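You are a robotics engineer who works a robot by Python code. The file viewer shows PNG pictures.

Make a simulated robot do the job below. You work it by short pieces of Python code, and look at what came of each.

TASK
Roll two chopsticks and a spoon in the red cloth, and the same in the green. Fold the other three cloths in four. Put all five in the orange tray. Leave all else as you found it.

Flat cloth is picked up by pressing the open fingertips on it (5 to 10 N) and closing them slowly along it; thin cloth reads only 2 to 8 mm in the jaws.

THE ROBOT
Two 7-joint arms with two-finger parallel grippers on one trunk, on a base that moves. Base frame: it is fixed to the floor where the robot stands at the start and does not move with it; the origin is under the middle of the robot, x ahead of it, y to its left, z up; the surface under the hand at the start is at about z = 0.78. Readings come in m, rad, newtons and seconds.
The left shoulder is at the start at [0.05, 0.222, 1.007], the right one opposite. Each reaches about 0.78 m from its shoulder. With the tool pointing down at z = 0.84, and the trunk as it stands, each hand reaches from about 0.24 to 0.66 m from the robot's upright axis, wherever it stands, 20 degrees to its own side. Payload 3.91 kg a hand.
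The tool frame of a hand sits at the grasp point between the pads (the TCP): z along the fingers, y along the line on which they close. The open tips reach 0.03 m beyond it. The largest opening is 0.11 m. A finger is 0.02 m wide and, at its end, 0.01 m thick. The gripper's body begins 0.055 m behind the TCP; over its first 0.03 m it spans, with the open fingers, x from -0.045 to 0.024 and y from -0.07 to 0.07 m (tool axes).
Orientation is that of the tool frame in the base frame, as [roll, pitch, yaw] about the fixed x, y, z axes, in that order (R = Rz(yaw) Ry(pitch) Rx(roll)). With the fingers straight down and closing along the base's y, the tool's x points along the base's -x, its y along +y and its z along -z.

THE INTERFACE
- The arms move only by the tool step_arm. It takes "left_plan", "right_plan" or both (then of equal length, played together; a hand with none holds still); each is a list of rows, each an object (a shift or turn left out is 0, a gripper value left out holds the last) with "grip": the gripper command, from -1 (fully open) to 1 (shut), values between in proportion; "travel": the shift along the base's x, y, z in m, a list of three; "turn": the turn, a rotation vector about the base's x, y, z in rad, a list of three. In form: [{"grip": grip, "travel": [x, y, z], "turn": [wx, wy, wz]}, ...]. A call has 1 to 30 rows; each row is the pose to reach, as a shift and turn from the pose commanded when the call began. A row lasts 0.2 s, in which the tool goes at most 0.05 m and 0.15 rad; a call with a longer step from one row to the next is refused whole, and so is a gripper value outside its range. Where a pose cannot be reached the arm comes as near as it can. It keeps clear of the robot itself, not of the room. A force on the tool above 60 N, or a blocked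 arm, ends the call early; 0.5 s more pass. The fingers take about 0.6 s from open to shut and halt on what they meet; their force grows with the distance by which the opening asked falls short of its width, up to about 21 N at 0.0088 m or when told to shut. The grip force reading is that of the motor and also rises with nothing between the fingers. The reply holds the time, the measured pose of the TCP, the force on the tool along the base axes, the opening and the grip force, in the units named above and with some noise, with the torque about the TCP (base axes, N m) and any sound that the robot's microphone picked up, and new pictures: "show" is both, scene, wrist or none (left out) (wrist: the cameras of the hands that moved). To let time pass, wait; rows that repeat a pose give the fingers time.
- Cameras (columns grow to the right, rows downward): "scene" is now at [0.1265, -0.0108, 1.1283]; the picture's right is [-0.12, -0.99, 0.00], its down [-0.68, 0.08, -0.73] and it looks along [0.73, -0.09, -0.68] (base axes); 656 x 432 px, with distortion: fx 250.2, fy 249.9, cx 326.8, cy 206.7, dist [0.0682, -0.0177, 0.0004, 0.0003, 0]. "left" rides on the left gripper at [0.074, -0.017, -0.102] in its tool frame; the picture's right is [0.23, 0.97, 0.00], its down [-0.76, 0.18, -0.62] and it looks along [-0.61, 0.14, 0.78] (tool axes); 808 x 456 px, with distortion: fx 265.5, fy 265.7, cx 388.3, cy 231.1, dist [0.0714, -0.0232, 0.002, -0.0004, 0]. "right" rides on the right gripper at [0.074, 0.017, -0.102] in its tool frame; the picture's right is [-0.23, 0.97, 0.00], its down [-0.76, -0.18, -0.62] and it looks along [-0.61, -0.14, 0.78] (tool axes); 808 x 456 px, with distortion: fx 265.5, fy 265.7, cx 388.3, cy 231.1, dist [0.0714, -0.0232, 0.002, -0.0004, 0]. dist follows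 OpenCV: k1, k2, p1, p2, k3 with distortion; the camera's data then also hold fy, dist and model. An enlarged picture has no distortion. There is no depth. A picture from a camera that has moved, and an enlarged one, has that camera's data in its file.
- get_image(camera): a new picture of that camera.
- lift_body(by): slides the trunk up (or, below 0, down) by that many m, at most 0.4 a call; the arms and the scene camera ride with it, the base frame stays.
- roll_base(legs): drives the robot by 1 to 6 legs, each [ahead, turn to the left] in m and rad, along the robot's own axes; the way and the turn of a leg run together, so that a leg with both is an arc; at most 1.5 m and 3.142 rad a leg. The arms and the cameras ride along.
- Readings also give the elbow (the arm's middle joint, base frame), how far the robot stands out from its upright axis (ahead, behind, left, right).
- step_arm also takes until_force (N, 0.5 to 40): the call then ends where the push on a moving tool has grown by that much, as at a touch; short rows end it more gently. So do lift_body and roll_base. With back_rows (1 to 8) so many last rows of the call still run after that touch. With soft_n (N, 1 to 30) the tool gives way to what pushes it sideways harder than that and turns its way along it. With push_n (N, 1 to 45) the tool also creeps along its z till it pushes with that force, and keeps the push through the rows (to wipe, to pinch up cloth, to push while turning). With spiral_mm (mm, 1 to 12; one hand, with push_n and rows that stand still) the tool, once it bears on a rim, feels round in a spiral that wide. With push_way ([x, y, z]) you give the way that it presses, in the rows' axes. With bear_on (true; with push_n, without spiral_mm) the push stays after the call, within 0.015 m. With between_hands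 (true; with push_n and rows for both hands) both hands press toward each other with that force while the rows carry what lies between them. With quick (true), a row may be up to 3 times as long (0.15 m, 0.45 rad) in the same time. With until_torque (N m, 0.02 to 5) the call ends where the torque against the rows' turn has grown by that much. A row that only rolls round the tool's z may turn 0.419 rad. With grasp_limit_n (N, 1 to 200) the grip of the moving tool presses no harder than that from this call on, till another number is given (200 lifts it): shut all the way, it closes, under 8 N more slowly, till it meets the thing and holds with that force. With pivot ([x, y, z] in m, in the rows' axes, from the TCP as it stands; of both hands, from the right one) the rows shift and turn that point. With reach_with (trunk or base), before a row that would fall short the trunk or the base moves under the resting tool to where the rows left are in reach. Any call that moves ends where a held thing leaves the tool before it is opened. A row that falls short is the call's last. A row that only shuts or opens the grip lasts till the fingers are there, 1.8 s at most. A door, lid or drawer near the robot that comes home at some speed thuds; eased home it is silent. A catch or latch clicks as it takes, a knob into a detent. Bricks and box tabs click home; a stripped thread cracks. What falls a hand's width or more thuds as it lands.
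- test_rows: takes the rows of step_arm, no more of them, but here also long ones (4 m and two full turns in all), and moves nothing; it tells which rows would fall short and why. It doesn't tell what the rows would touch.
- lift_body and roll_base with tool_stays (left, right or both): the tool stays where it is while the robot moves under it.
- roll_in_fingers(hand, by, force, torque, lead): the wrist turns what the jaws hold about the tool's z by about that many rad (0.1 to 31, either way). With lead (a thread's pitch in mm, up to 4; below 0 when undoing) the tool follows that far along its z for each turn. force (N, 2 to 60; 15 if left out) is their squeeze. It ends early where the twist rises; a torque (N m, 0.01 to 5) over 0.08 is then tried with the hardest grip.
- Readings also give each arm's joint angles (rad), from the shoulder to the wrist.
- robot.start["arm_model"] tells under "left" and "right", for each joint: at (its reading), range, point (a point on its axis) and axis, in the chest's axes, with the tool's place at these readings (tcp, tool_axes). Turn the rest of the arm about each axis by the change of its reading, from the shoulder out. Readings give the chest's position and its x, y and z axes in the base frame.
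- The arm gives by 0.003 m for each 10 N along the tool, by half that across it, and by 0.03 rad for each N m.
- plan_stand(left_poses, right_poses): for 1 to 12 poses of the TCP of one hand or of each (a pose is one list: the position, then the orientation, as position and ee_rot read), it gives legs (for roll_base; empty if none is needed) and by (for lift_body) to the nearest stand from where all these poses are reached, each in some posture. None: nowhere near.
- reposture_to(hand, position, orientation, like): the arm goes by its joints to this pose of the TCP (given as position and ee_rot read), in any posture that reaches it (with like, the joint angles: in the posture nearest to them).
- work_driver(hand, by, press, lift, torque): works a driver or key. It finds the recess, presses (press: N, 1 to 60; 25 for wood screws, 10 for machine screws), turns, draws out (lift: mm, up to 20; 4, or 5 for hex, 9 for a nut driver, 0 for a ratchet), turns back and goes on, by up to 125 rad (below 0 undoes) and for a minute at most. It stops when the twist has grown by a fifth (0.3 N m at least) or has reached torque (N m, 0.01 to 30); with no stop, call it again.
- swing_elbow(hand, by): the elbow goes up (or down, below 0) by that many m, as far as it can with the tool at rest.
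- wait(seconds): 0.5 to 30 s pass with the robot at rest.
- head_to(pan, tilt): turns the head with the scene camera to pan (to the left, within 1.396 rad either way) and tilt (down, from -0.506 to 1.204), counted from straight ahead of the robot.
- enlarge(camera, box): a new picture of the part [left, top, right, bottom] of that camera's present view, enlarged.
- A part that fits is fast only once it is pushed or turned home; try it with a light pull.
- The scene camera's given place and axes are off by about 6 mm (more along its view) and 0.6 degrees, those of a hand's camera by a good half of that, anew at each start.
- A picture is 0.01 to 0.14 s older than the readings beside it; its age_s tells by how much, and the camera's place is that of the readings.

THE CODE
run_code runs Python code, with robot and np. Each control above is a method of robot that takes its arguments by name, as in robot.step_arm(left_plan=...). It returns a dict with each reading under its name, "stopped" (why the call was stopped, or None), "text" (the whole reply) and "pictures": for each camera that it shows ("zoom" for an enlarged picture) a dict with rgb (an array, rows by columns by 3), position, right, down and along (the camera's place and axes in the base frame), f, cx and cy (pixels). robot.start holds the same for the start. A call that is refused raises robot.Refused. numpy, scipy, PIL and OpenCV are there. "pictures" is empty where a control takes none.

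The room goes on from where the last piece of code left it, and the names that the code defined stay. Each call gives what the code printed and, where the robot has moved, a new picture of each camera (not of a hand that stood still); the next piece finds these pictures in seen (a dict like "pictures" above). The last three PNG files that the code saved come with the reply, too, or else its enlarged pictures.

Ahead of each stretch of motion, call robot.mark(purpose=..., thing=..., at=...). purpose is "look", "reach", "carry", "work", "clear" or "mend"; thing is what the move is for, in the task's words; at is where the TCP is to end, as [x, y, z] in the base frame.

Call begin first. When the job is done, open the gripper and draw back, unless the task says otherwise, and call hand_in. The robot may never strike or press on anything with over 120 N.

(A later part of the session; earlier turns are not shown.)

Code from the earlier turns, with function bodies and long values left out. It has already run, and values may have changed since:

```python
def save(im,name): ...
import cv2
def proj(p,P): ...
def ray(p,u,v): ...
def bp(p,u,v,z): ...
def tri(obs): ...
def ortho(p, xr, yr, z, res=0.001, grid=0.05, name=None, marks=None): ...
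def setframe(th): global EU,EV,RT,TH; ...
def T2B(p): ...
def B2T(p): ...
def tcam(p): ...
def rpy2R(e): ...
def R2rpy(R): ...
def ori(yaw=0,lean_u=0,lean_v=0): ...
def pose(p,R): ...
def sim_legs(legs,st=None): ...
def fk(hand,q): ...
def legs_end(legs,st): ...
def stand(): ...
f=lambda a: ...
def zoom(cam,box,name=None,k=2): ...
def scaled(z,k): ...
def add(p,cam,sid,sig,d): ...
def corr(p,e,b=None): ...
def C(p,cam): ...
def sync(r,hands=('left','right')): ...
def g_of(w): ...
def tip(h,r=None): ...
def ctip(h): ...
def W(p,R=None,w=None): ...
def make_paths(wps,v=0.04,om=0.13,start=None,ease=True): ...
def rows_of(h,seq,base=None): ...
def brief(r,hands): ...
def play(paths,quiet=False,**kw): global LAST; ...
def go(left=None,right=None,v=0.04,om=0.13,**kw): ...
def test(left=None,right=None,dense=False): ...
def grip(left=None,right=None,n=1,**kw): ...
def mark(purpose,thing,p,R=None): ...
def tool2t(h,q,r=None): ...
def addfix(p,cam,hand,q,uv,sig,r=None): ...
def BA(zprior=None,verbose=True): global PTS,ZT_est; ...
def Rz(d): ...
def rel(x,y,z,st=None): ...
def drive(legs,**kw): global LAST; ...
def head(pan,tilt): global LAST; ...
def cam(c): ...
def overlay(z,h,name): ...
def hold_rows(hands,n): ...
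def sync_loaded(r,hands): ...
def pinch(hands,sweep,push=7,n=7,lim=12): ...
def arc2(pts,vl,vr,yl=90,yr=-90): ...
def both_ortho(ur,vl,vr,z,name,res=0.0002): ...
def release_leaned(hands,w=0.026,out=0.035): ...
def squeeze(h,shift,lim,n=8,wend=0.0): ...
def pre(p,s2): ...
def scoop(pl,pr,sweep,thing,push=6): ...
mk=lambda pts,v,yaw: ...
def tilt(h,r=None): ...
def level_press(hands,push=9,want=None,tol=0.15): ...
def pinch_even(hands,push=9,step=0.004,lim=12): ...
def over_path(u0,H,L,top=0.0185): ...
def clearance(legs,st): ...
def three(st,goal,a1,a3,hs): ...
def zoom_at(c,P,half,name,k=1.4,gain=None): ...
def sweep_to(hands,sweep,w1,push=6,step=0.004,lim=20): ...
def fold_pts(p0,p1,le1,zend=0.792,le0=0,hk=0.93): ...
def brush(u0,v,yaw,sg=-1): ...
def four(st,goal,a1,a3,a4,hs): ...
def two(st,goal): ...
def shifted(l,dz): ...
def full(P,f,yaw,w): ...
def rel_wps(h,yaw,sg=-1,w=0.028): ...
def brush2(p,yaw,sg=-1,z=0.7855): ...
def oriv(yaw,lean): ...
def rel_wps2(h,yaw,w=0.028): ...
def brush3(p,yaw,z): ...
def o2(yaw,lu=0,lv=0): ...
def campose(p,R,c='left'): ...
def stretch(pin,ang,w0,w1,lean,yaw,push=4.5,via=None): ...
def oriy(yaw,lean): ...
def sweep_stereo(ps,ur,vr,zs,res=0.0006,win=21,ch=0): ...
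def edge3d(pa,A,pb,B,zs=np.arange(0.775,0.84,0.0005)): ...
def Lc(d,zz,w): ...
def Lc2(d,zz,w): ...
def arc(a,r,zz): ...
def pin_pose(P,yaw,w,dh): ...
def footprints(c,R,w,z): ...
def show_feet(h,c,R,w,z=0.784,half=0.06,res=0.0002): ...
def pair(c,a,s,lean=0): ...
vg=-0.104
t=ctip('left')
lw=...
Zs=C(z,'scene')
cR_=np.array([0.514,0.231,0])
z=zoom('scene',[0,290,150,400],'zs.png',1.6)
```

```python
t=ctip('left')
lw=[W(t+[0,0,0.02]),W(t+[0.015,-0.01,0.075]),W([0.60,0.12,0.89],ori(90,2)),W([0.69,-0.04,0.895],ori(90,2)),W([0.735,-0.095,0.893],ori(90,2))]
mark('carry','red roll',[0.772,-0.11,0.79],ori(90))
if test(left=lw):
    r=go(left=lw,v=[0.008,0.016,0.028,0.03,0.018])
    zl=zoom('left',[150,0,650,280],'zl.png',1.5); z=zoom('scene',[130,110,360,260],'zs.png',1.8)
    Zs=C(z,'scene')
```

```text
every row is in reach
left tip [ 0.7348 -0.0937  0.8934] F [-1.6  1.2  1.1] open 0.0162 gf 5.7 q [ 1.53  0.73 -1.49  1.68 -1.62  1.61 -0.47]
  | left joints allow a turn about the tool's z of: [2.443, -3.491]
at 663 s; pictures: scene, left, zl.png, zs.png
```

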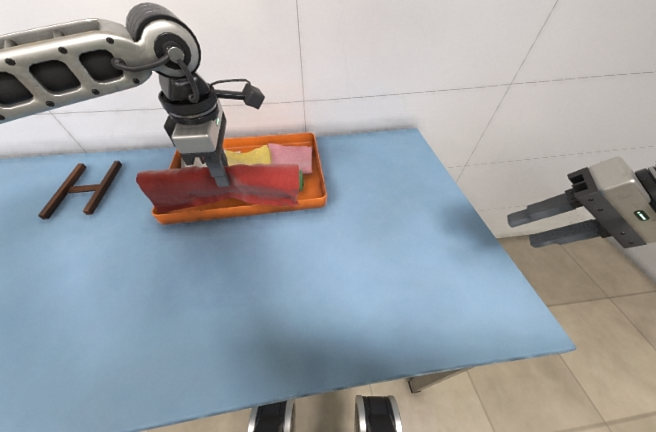

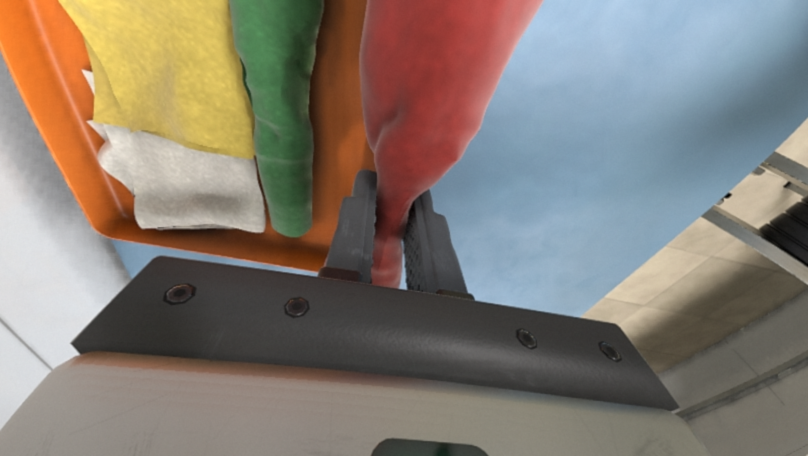

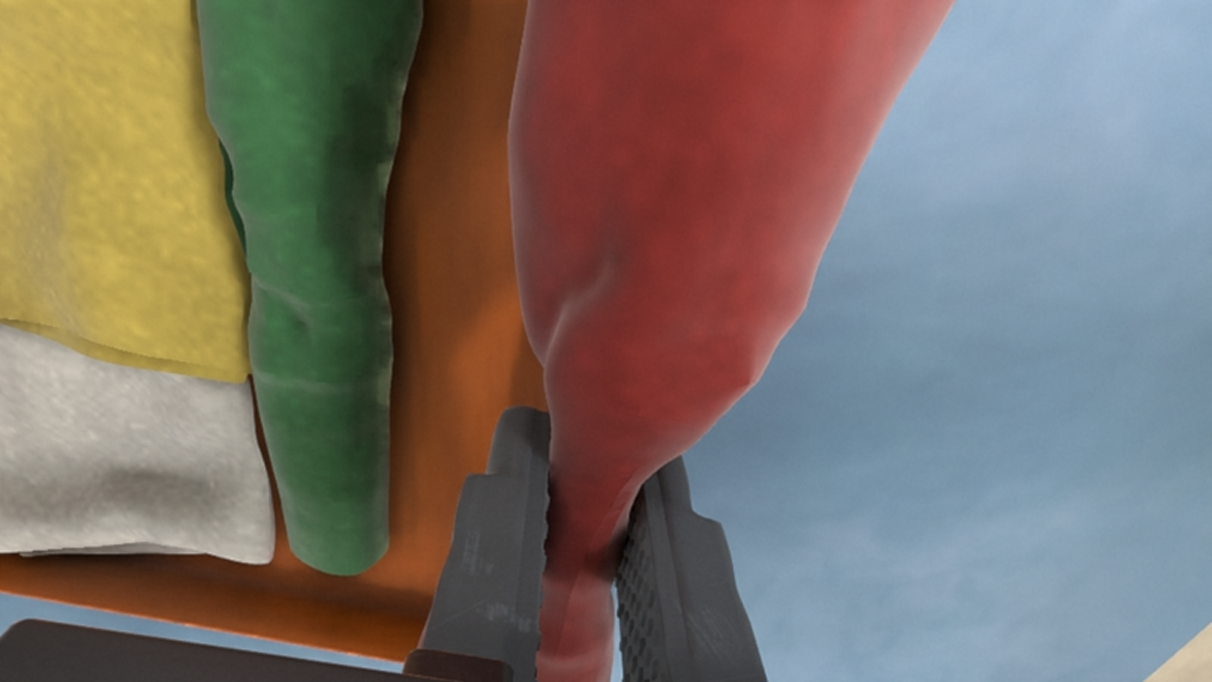

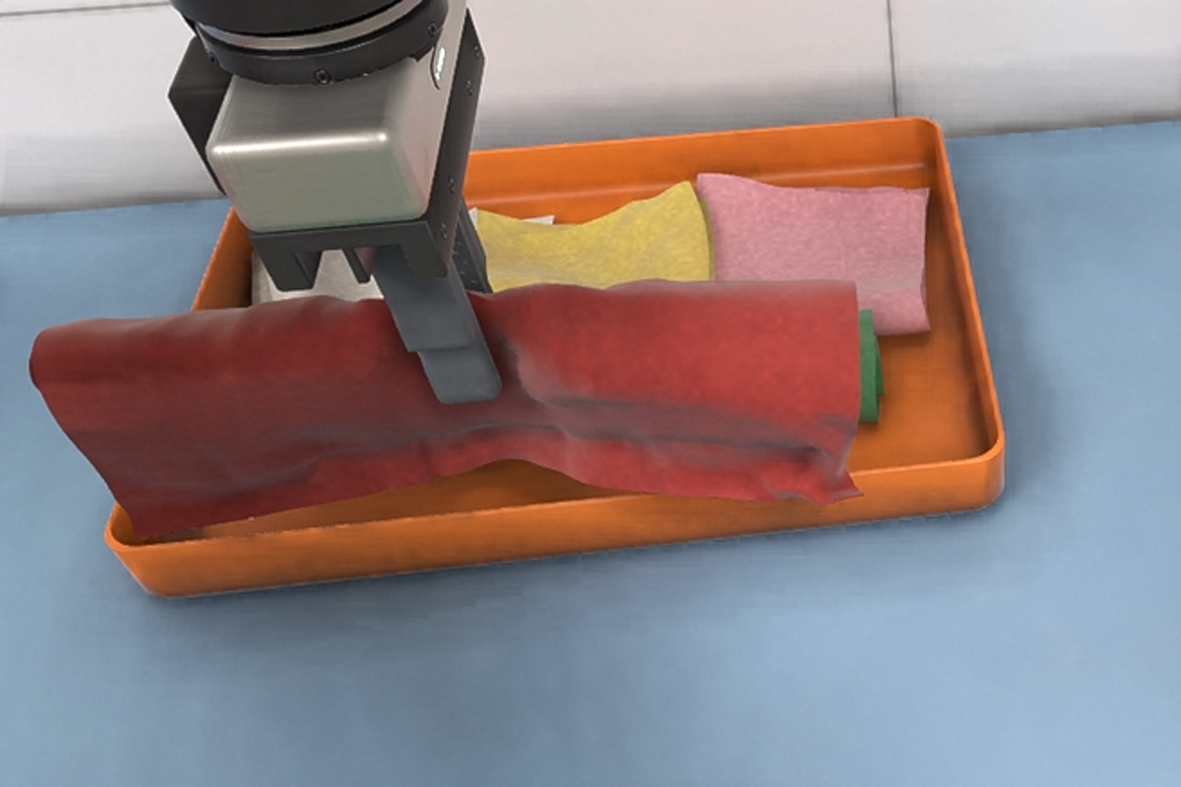

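```python
for px in [(32,360),(858,330),(140,538),(860,493),(510,460)]:
    d=ray(Zs,*px); print(px,[np.round(Zs['position']+d*(uu-Zs['position'][0])/d[0],3) for uu in (0.71,0.73)])
vr_=-0.116
lw=[W([0.80,-0.112,0.897],ori(90,4)),W([0.836,vr_,0.886],ori(90,5)),W([0.836,vr_,0.872],ori(90,5)),W([0.812,vr_,0.861],ori(90,5)),W([0.79,vr_,0.836],ori(90,2))]
if test(left=lw):
    r=go(left=lw,v=[0.02,0.014,0.008,0.01,0.01])
    zl=zoom('left',[150,0,650,280],'zl.png',1.5); z=zoom('scene',[140,110,350,240],'zs.png',1.8)
```

```text
(32, 360) [array([0.71 , 0.028, 0.933]), array([0.73 , 0.043, 0.917])]
(858, 330) [array([ 0.71 , -0.228,  0.913]), array([ 0.73 , -0.228,  0.896])]
(140, 538) [array([0.71 , 0.035, 0.848]), array([0.73 , 0.05 , 0.826])]
(860, 493) [array([ 0.71 , -0.222,  0.83 ]), array([ 0.73 , -0.222,  0.808])]
(510, 460) [array([ 0.71 , -0.1  ,  0.868]), array([ 0.73 , -0.092,  0.848])]
every row is in reach
left tip [ 0.7897 -0.115   0.836 ] F [ 2.3 -0.3  1.6] open 0.0162 gf 6.0 q [ 1.44  0.56 -1.52  1.36 -1.7   1.51 -0.62]
  | left joints allow a turn about the tool's z of: [2.269, -3.665]
at 666 s; pictures: scene, left, zl.png, zs.png
```

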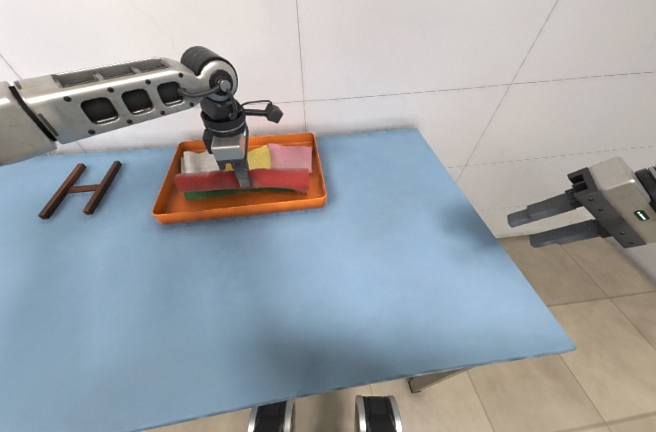

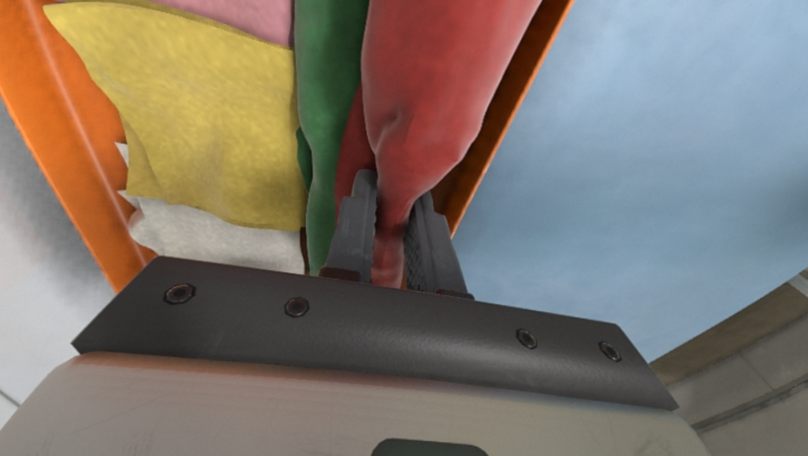

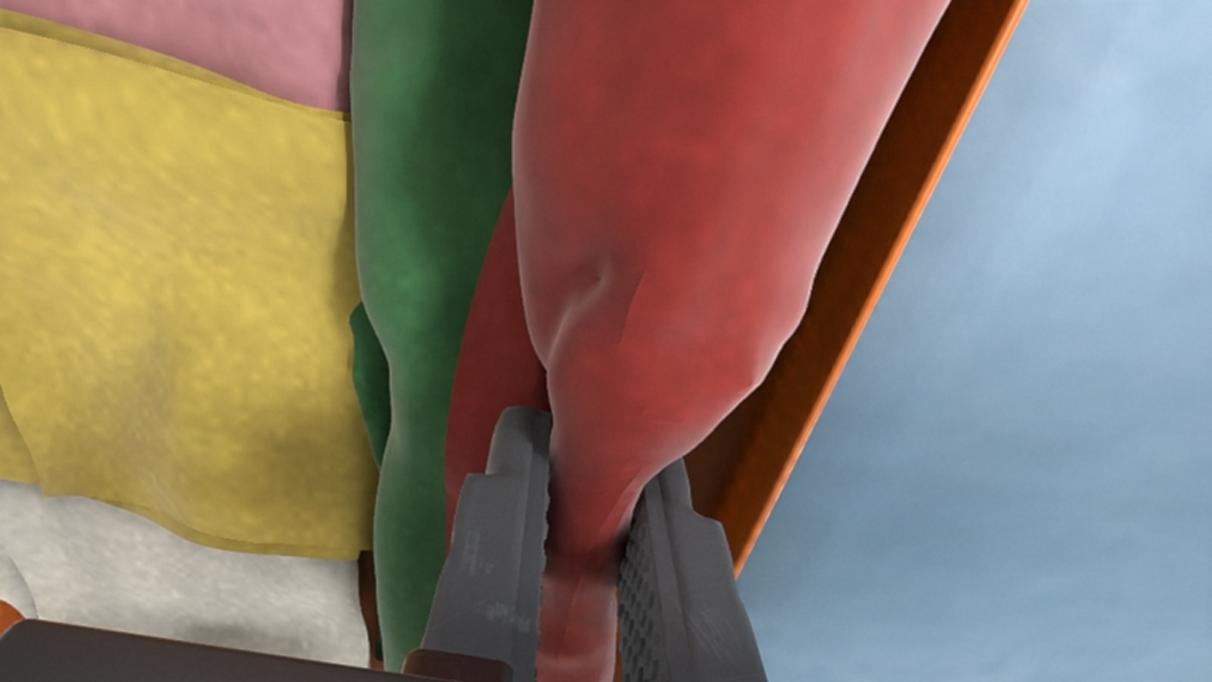

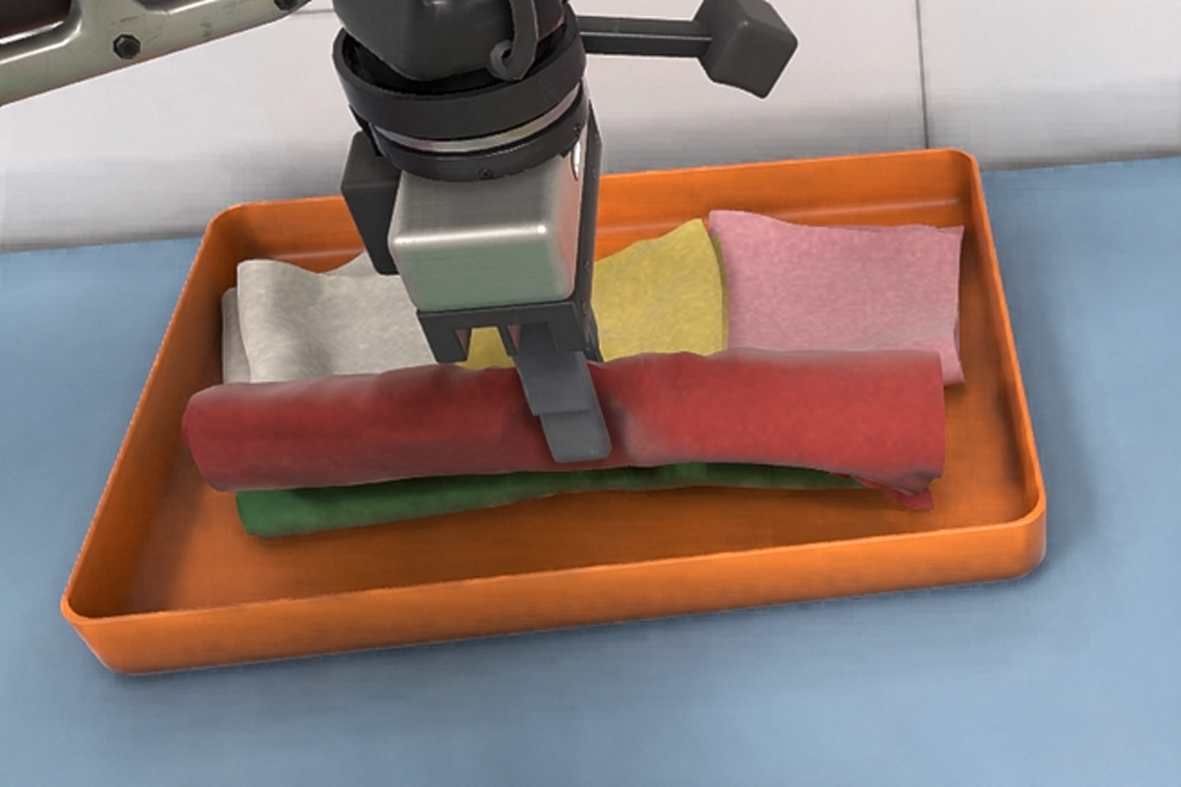

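```python
Zs,Zl=C(z,'scene'),C(zl,'left')
for zz in (0.84,0.85,0.86):
    print(zz,[np.round(bp(Zl,*p,zz),3) for p in [(945,3),(810,290),(760,385),(530,5)]])
print('rim',[np.round(bp(Zl,*p,0.818),3) for p in [(1012,5),(830,380),(740,565)]])
for px in [(943,470),(938,353),(930,508),(225,490),(190,395)]:
    d=ray(Zs,*px); print(px,[np.round(Zs['position']+d*(uu-Zs['position'][0])/d[0],3) for uu in (0.76,0.78,0.80)])
```

```text
0.84 [array([ 0.759, -0.2  ,  0.84 ]), array([ 0.76, -0.16,  0.84]), array([ 0.761, -0.142,  0.84 ]), array([ 0.815, -0.187,  0.84 ])]
0.85 [array([ 0.762, -0.199,  0.85 ]), array([ 0.763, -0.162,  0.85 ]), array([ 0.765, -0.145,  0.85 ]), array([ 0.814, -0.187,  0.85 ])]
0.86 [array([ 0.766, -0.198,  0.86 ]), array([ 0.767, -0.165,  0.86 ]), array([ 0.768, -0.149,  0.86 ]), array([ 0.813, -0.187,  0.86 ])]
rim [array([ 0.74 , -0.205,  0.818]), array([ 0.739, -0.139,  0.818]), array([ 0.738, -0.084,  0.818])]
(943, 470) [array([ 0.76 , -0.247,  0.823]), array([ 0.78 , -0.248,  0.803]), array([ 0.8  , -0.249,  0.784])]
(938, 353) [array([ 0.76 , -0.248,  0.881]), array([ 0.78 , -0.249,  0.864]), array([ 0.8  , -0.25 ,  0.847])]
(930, 508) [array([ 0.76 , -0.241,  0.803]), array([ 0.78 , -0.241,  0.782]), array([ 0.8  , -0.242,  0.761])]
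(225, 490) [array([0.76 , 0.006, 0.849]), array([0.78 , 0.018, 0.83 ]), array([0.8  , 0.03 , 0.812])]
(190, 395) [array([ 0.76 , -0.   ,  0.892]), array([0.78 , 0.011, 0.876]), array([0.8  , 0.022, 0.86 ])]
at 666 s; pictures: none, as the robot has not moved
```

```python
lw=[W([0.779,vr_,0.818],ori(90,0)),W([0.775,vr_,0.80],ori(90,-4)),W([0.776,vr_,0.7915],ori(90,-9))]
mark('carry','red roll',lw[-1][0],lw[-1][1])
if test(left=lw):
    r=go(left=lw,v=[0.009,0.007,0.004])
    if r['left_wrist_force'][2]<10:
        lw=[W([0.779,vr_,0.794],ori(90,-10),0.027),W([0.783,vr_,0.808],ori(90,-9),0.04)]
        mark('clear','red roll',[0.785,vr_,0.86],ori(90))
        r=go(left=lw,v=0.004,grasp_limit_n=200)
    zl=zoom('left',[150,0,650,280],'zl.png',1.5); z=zoom('scene',[140,110,350,240],'zs.png',1.8)
```

```text
every row is in reach
left tip [ 0.7759 -0.1154  0.7927] F [-1.   0.9  4.9] open 0.0162 gf 6.0 q [ 1.36  0.47 -1.53  1.15 -1.61  1.55 -0.75]
  | left joints allow a turn about the tool's z of: [2.094, -3.665]
left tip [ 0.7829 -0.115   0.8089] F [ 0.4 -0.2  0.1] open 0.0386 gf 0.1 q [ 1.39  0.46 -1.52  1.11 -1.59  1.59 -0.77]
  | left joints allow a turn about the tool's z of: [2.094, -3.665]
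at 670 s; pictures: scene, left, zl.png, zs.png
```

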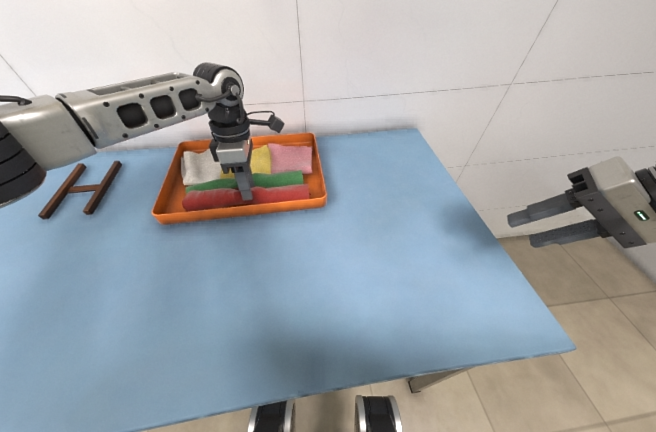

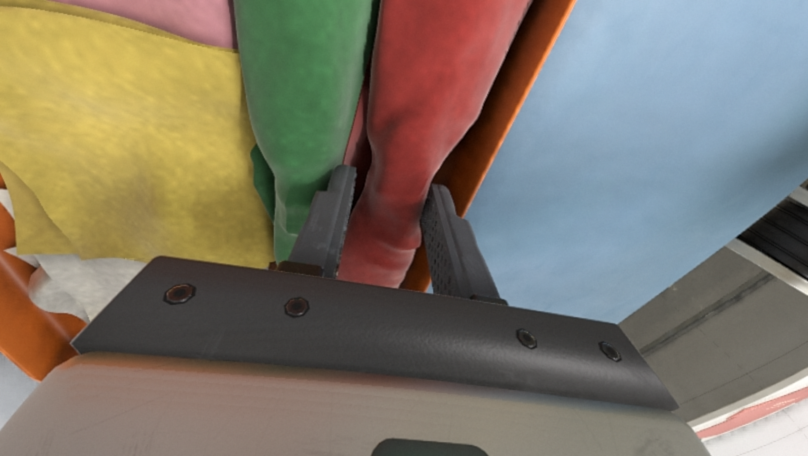

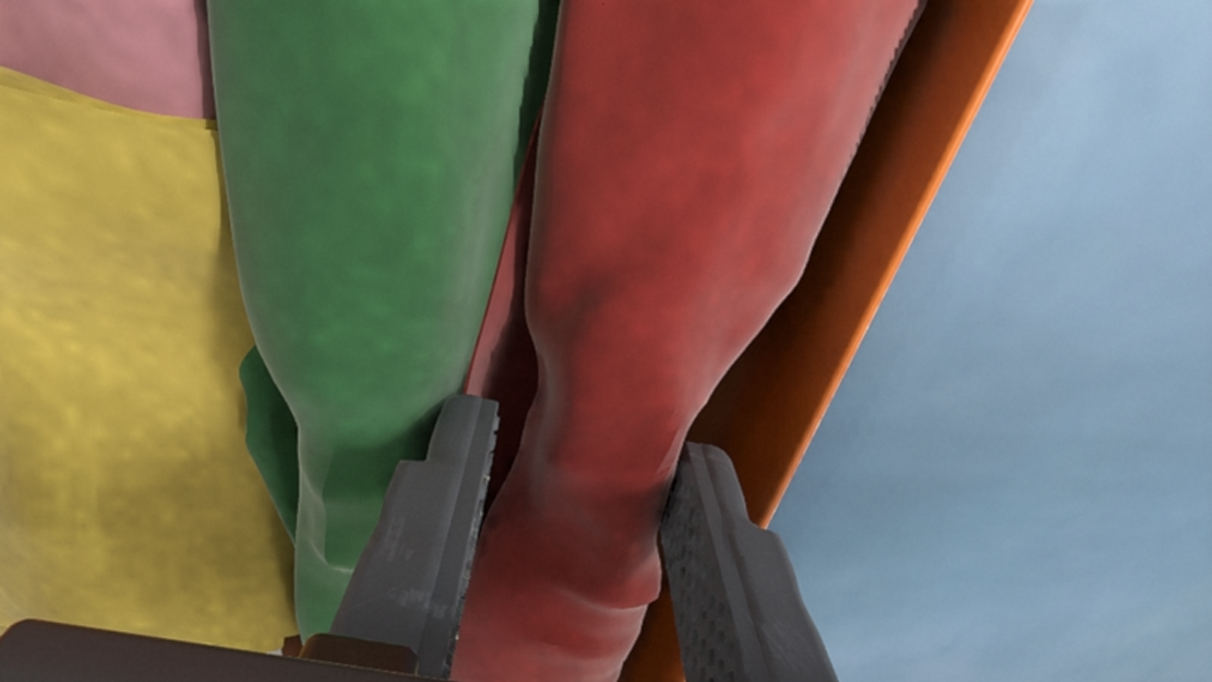

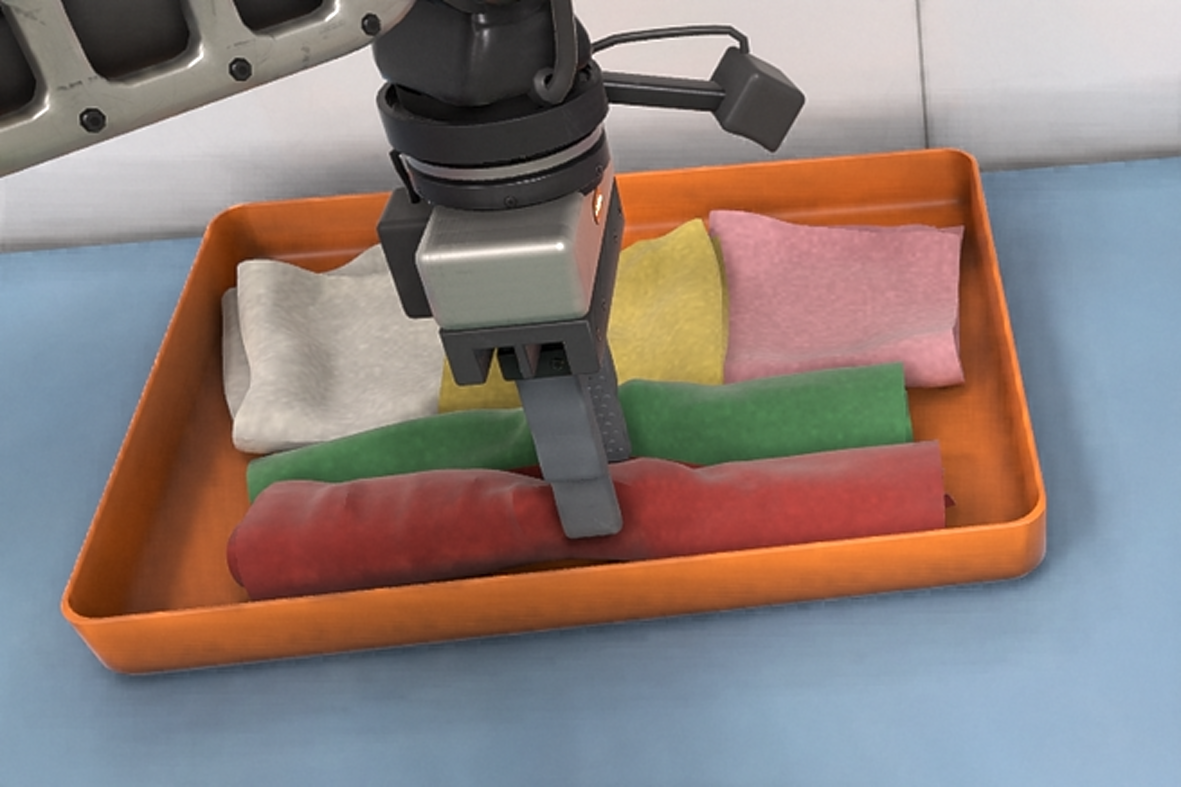

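```python
t=ctip('left')
lw=[W(t+[0.003,0,0.03],ori(90,-7),0.05),W([0.775,-0.112,0.885],ori(90,3),0.07),W([0.75,-0.10,0.925],ori(90,14),0.09)]
mark('clear','red roll',[0.58,0.10,0.93],ori(90,10))
if test(left=lw):
    r=go(left=lw,v=[0.01,0.025,0.025])
    zl=zoom('left',[60,0,560,280],'zl.png',1.6)
    zb=zoom('right',[500,0,808,220],'zr.png',1.5)
```

```text
every row is in reach
left tip [ 0.7501 -0.0993  0.9252] F [ 0.1 -0.4 -2.1] open 0.0904 gf 0.1 q [ 1.6   0.76 -1.5   1.82 -1.76  1.57 -0.38]
  | left joints allow a turn about the tool's z of: [2.618, -3.491]
at 672 s; pictures: scene, left, zl.png, zr.png
```

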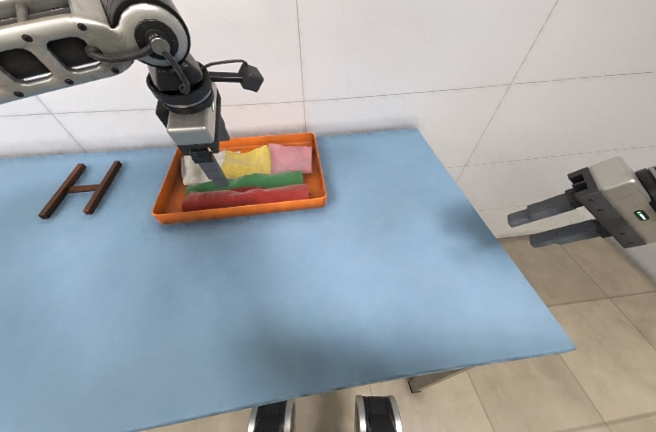

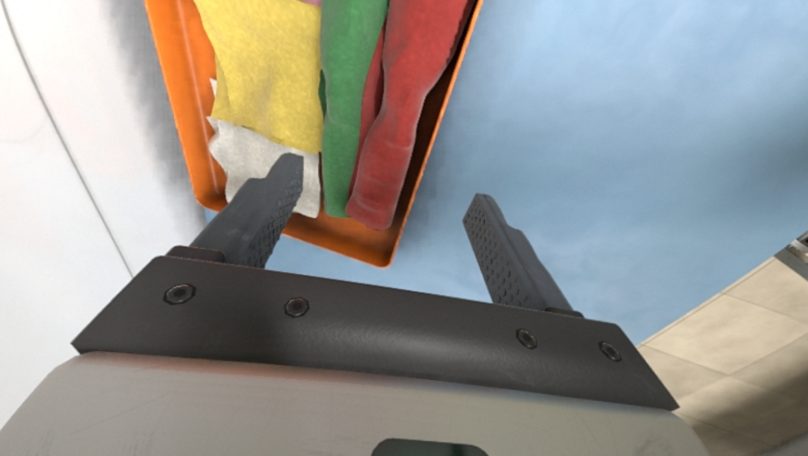

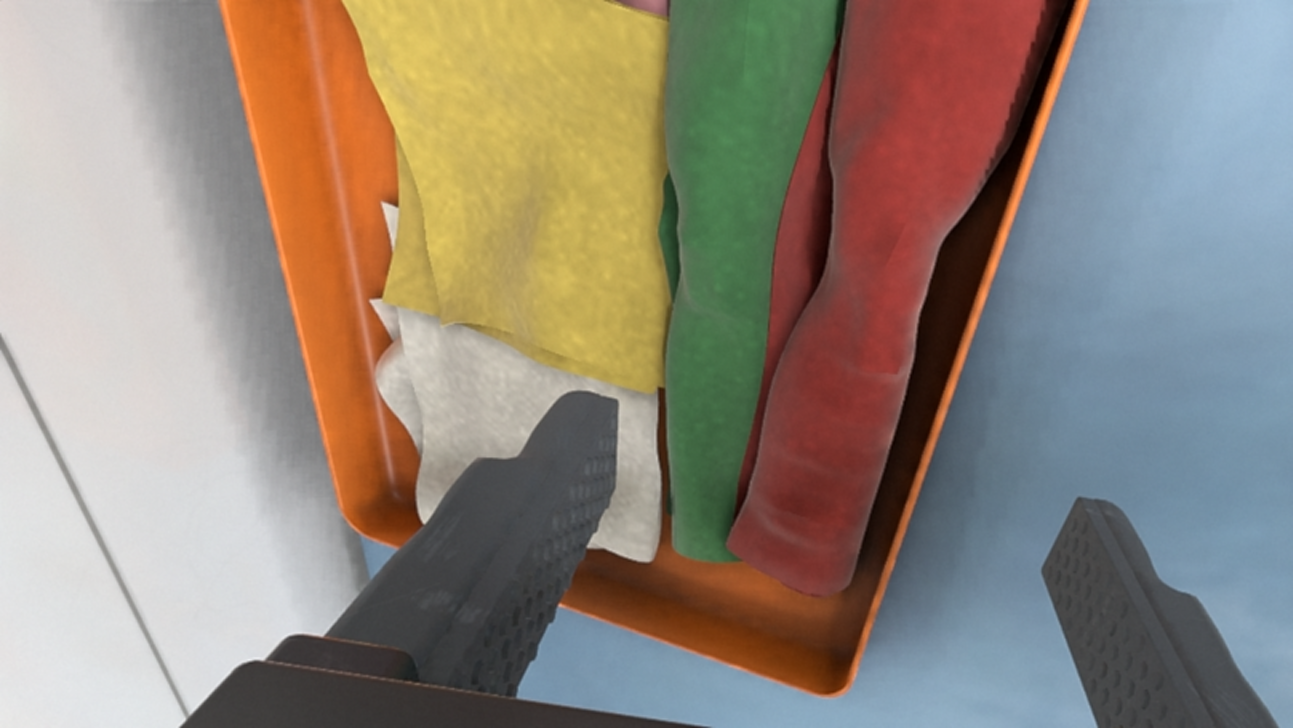

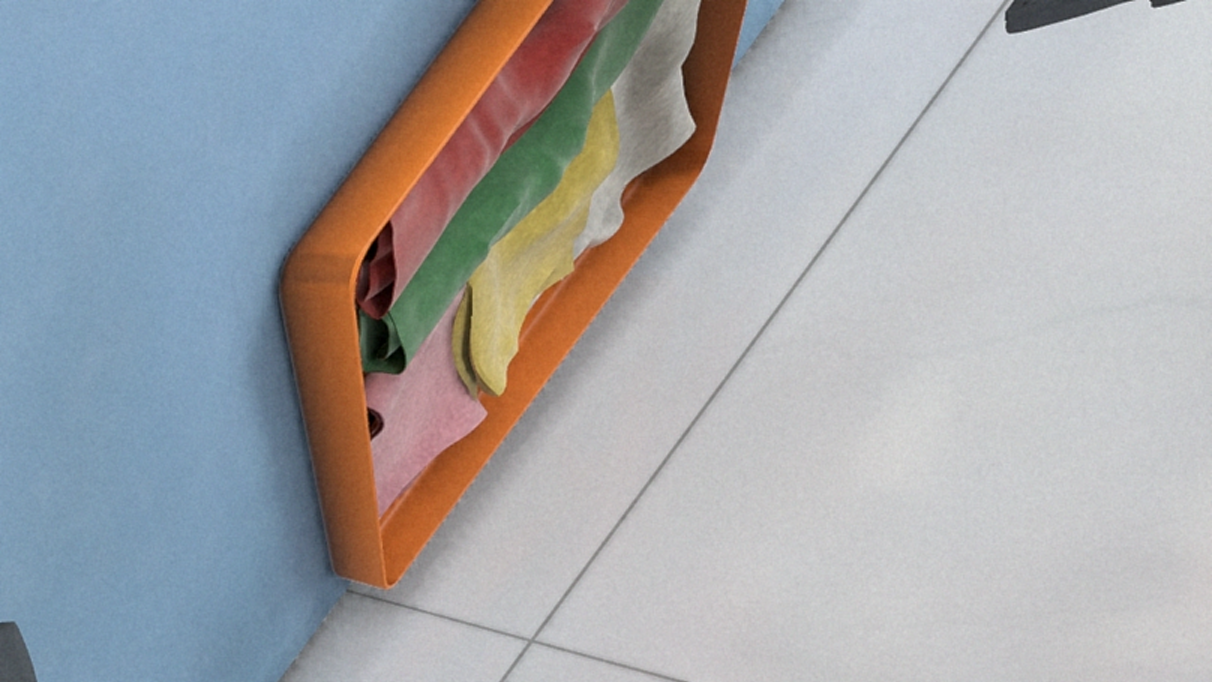

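```python
tr=ctip('right')
lw=[W([0.67,0.03,0.94],ori(80,10),0.11),W([0.56,0.20,0.94],ori(65,8))]
rw=[W(tr+[-0.005,-0.002,0.02],None,0.11),W(tr+[-0.01,-0.004,0.04])]
mark('clear','orange tray',lw[-1][0],lw[-1][1])
if test(left=lw,right=rw):
    r=go(left=lw,right=rw,v=[0.04,0.04])
    z=zoom('scene',[140,115,340,240],'zs.png',2); Zs=C(z,'scene')
    ortho(Zs,(0.70,1.02),(-0.31,0.11),0.80,0.0004,0.02,'o.png')
    save(cv2.resize(cam('scene')['rgb'],None,fx=2,fy=2,interpolation=cv2.INTER_CUBIC),'s.png')
```

```text
every row is in reach
left tip [0.5601 0.201  0.94  ] F [ 0.1 -0.8  0.7] open 0.1084 gf 0.1 q [ 1.65  1.97 -1.42  2.24 -1.51  1.64 -1.59]
right tip [ 0.5449 -0.5691  0.9239] F [2.1 0.2 0.1] open 0.11 gf 0.0 q [ 2.    1.68 -1.97  2.05 -1.12  1.22 -2.49]
  | left joints allow a turn about the tool's z of: [1.396, -4.538] / right joints allow a turn about the tool's z of: [5.411, -0.524]
at 674 s; pictures: scene, right, left, zs.png, o.png, s.png
```

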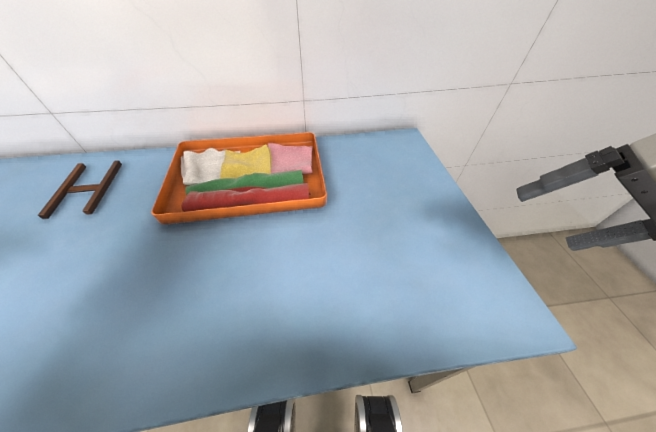

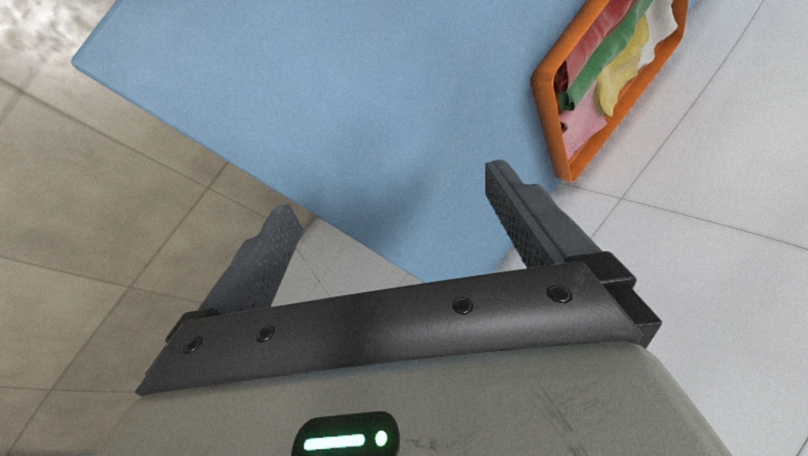

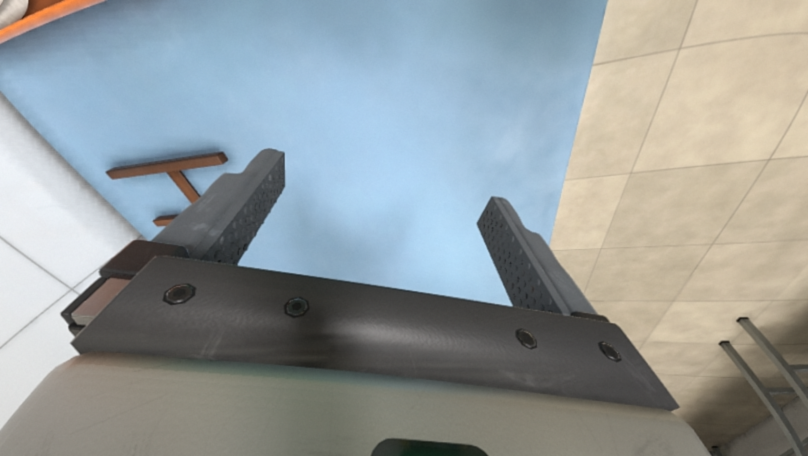

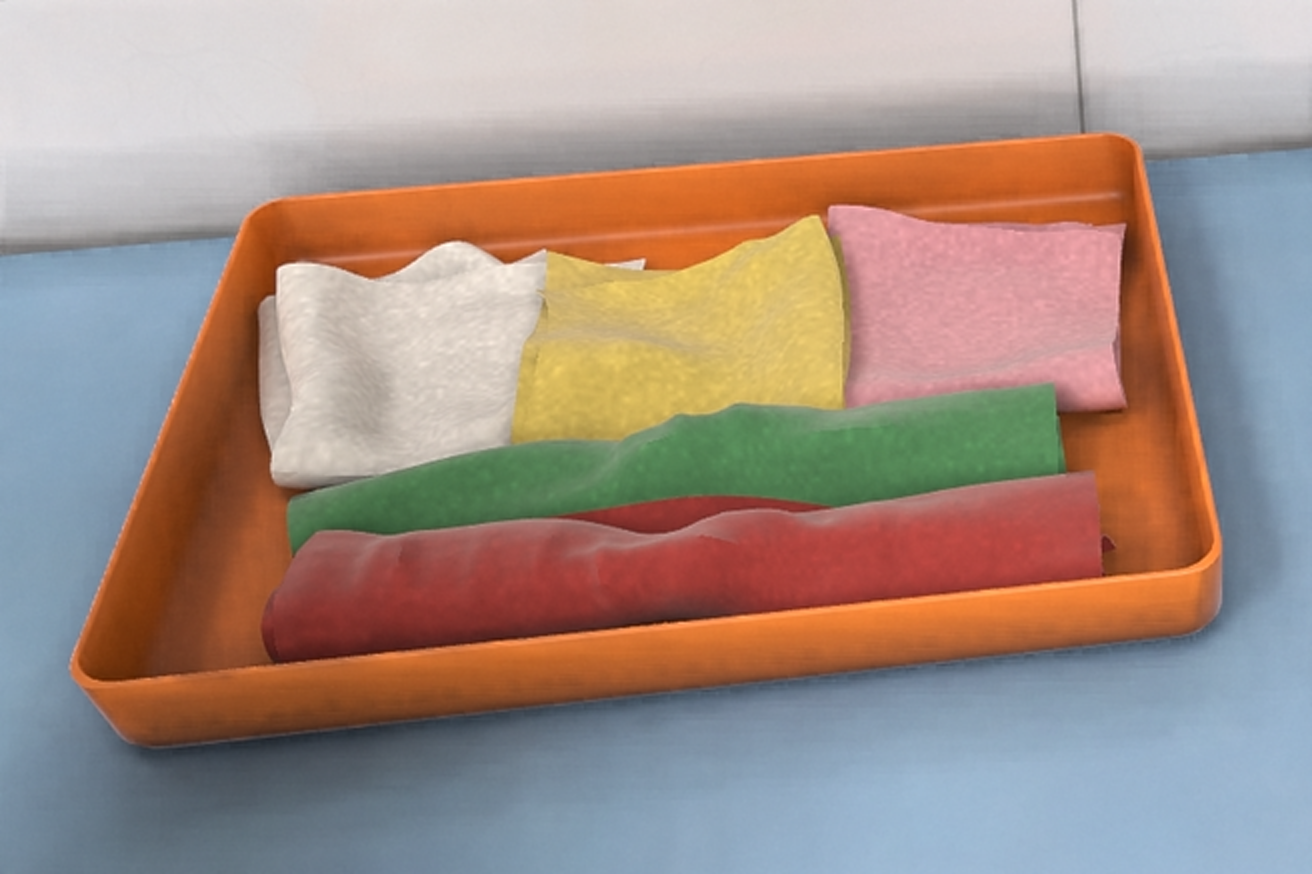

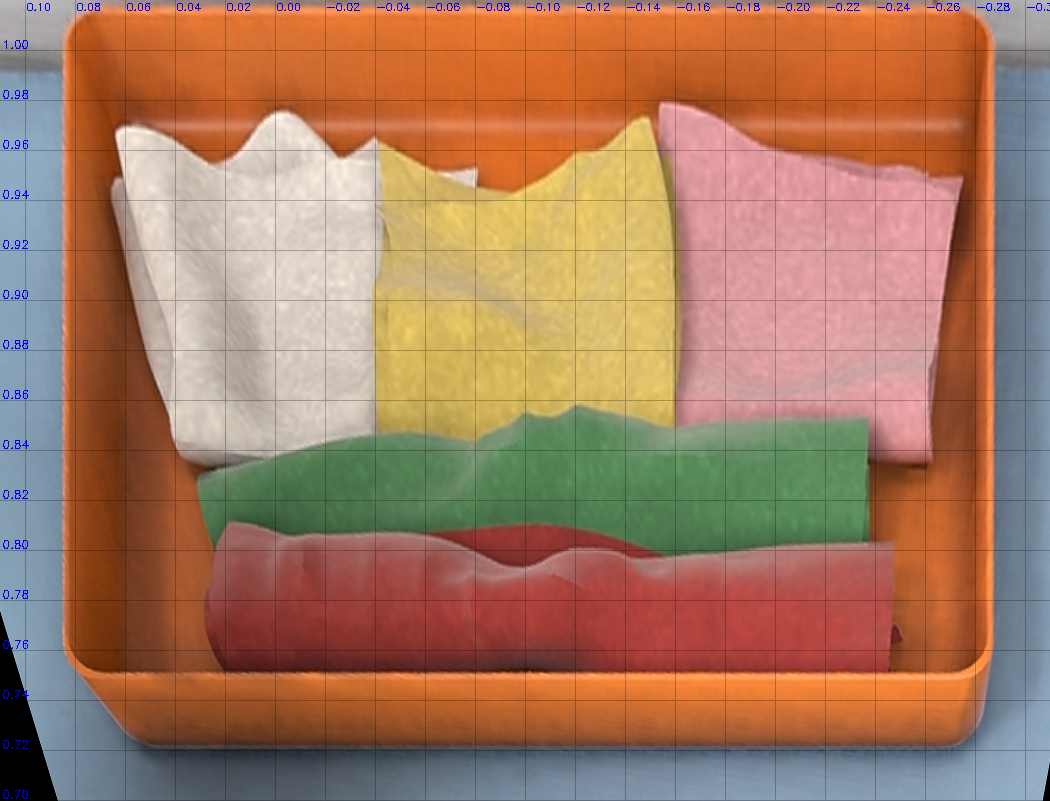

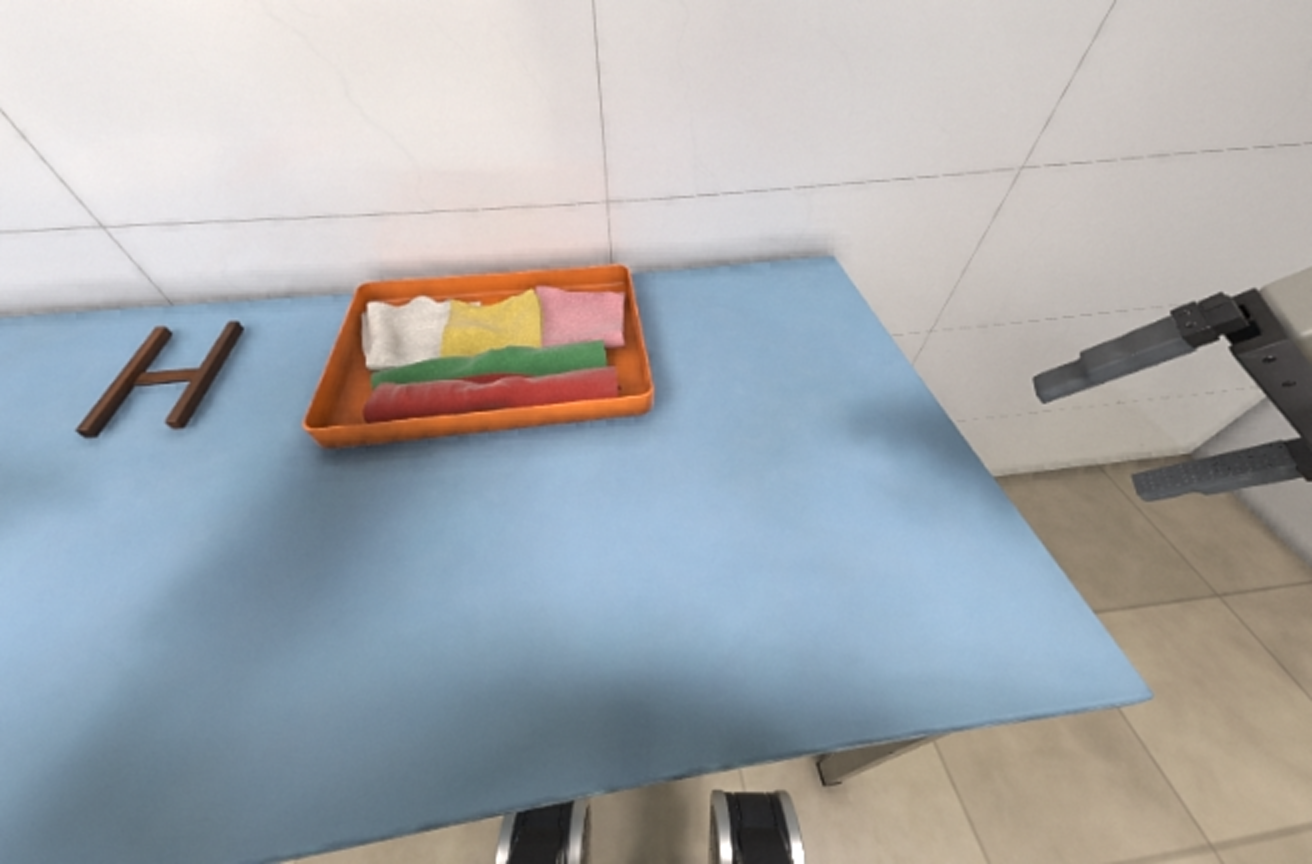

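Request:
hand_in()

```text
Handed in.
```

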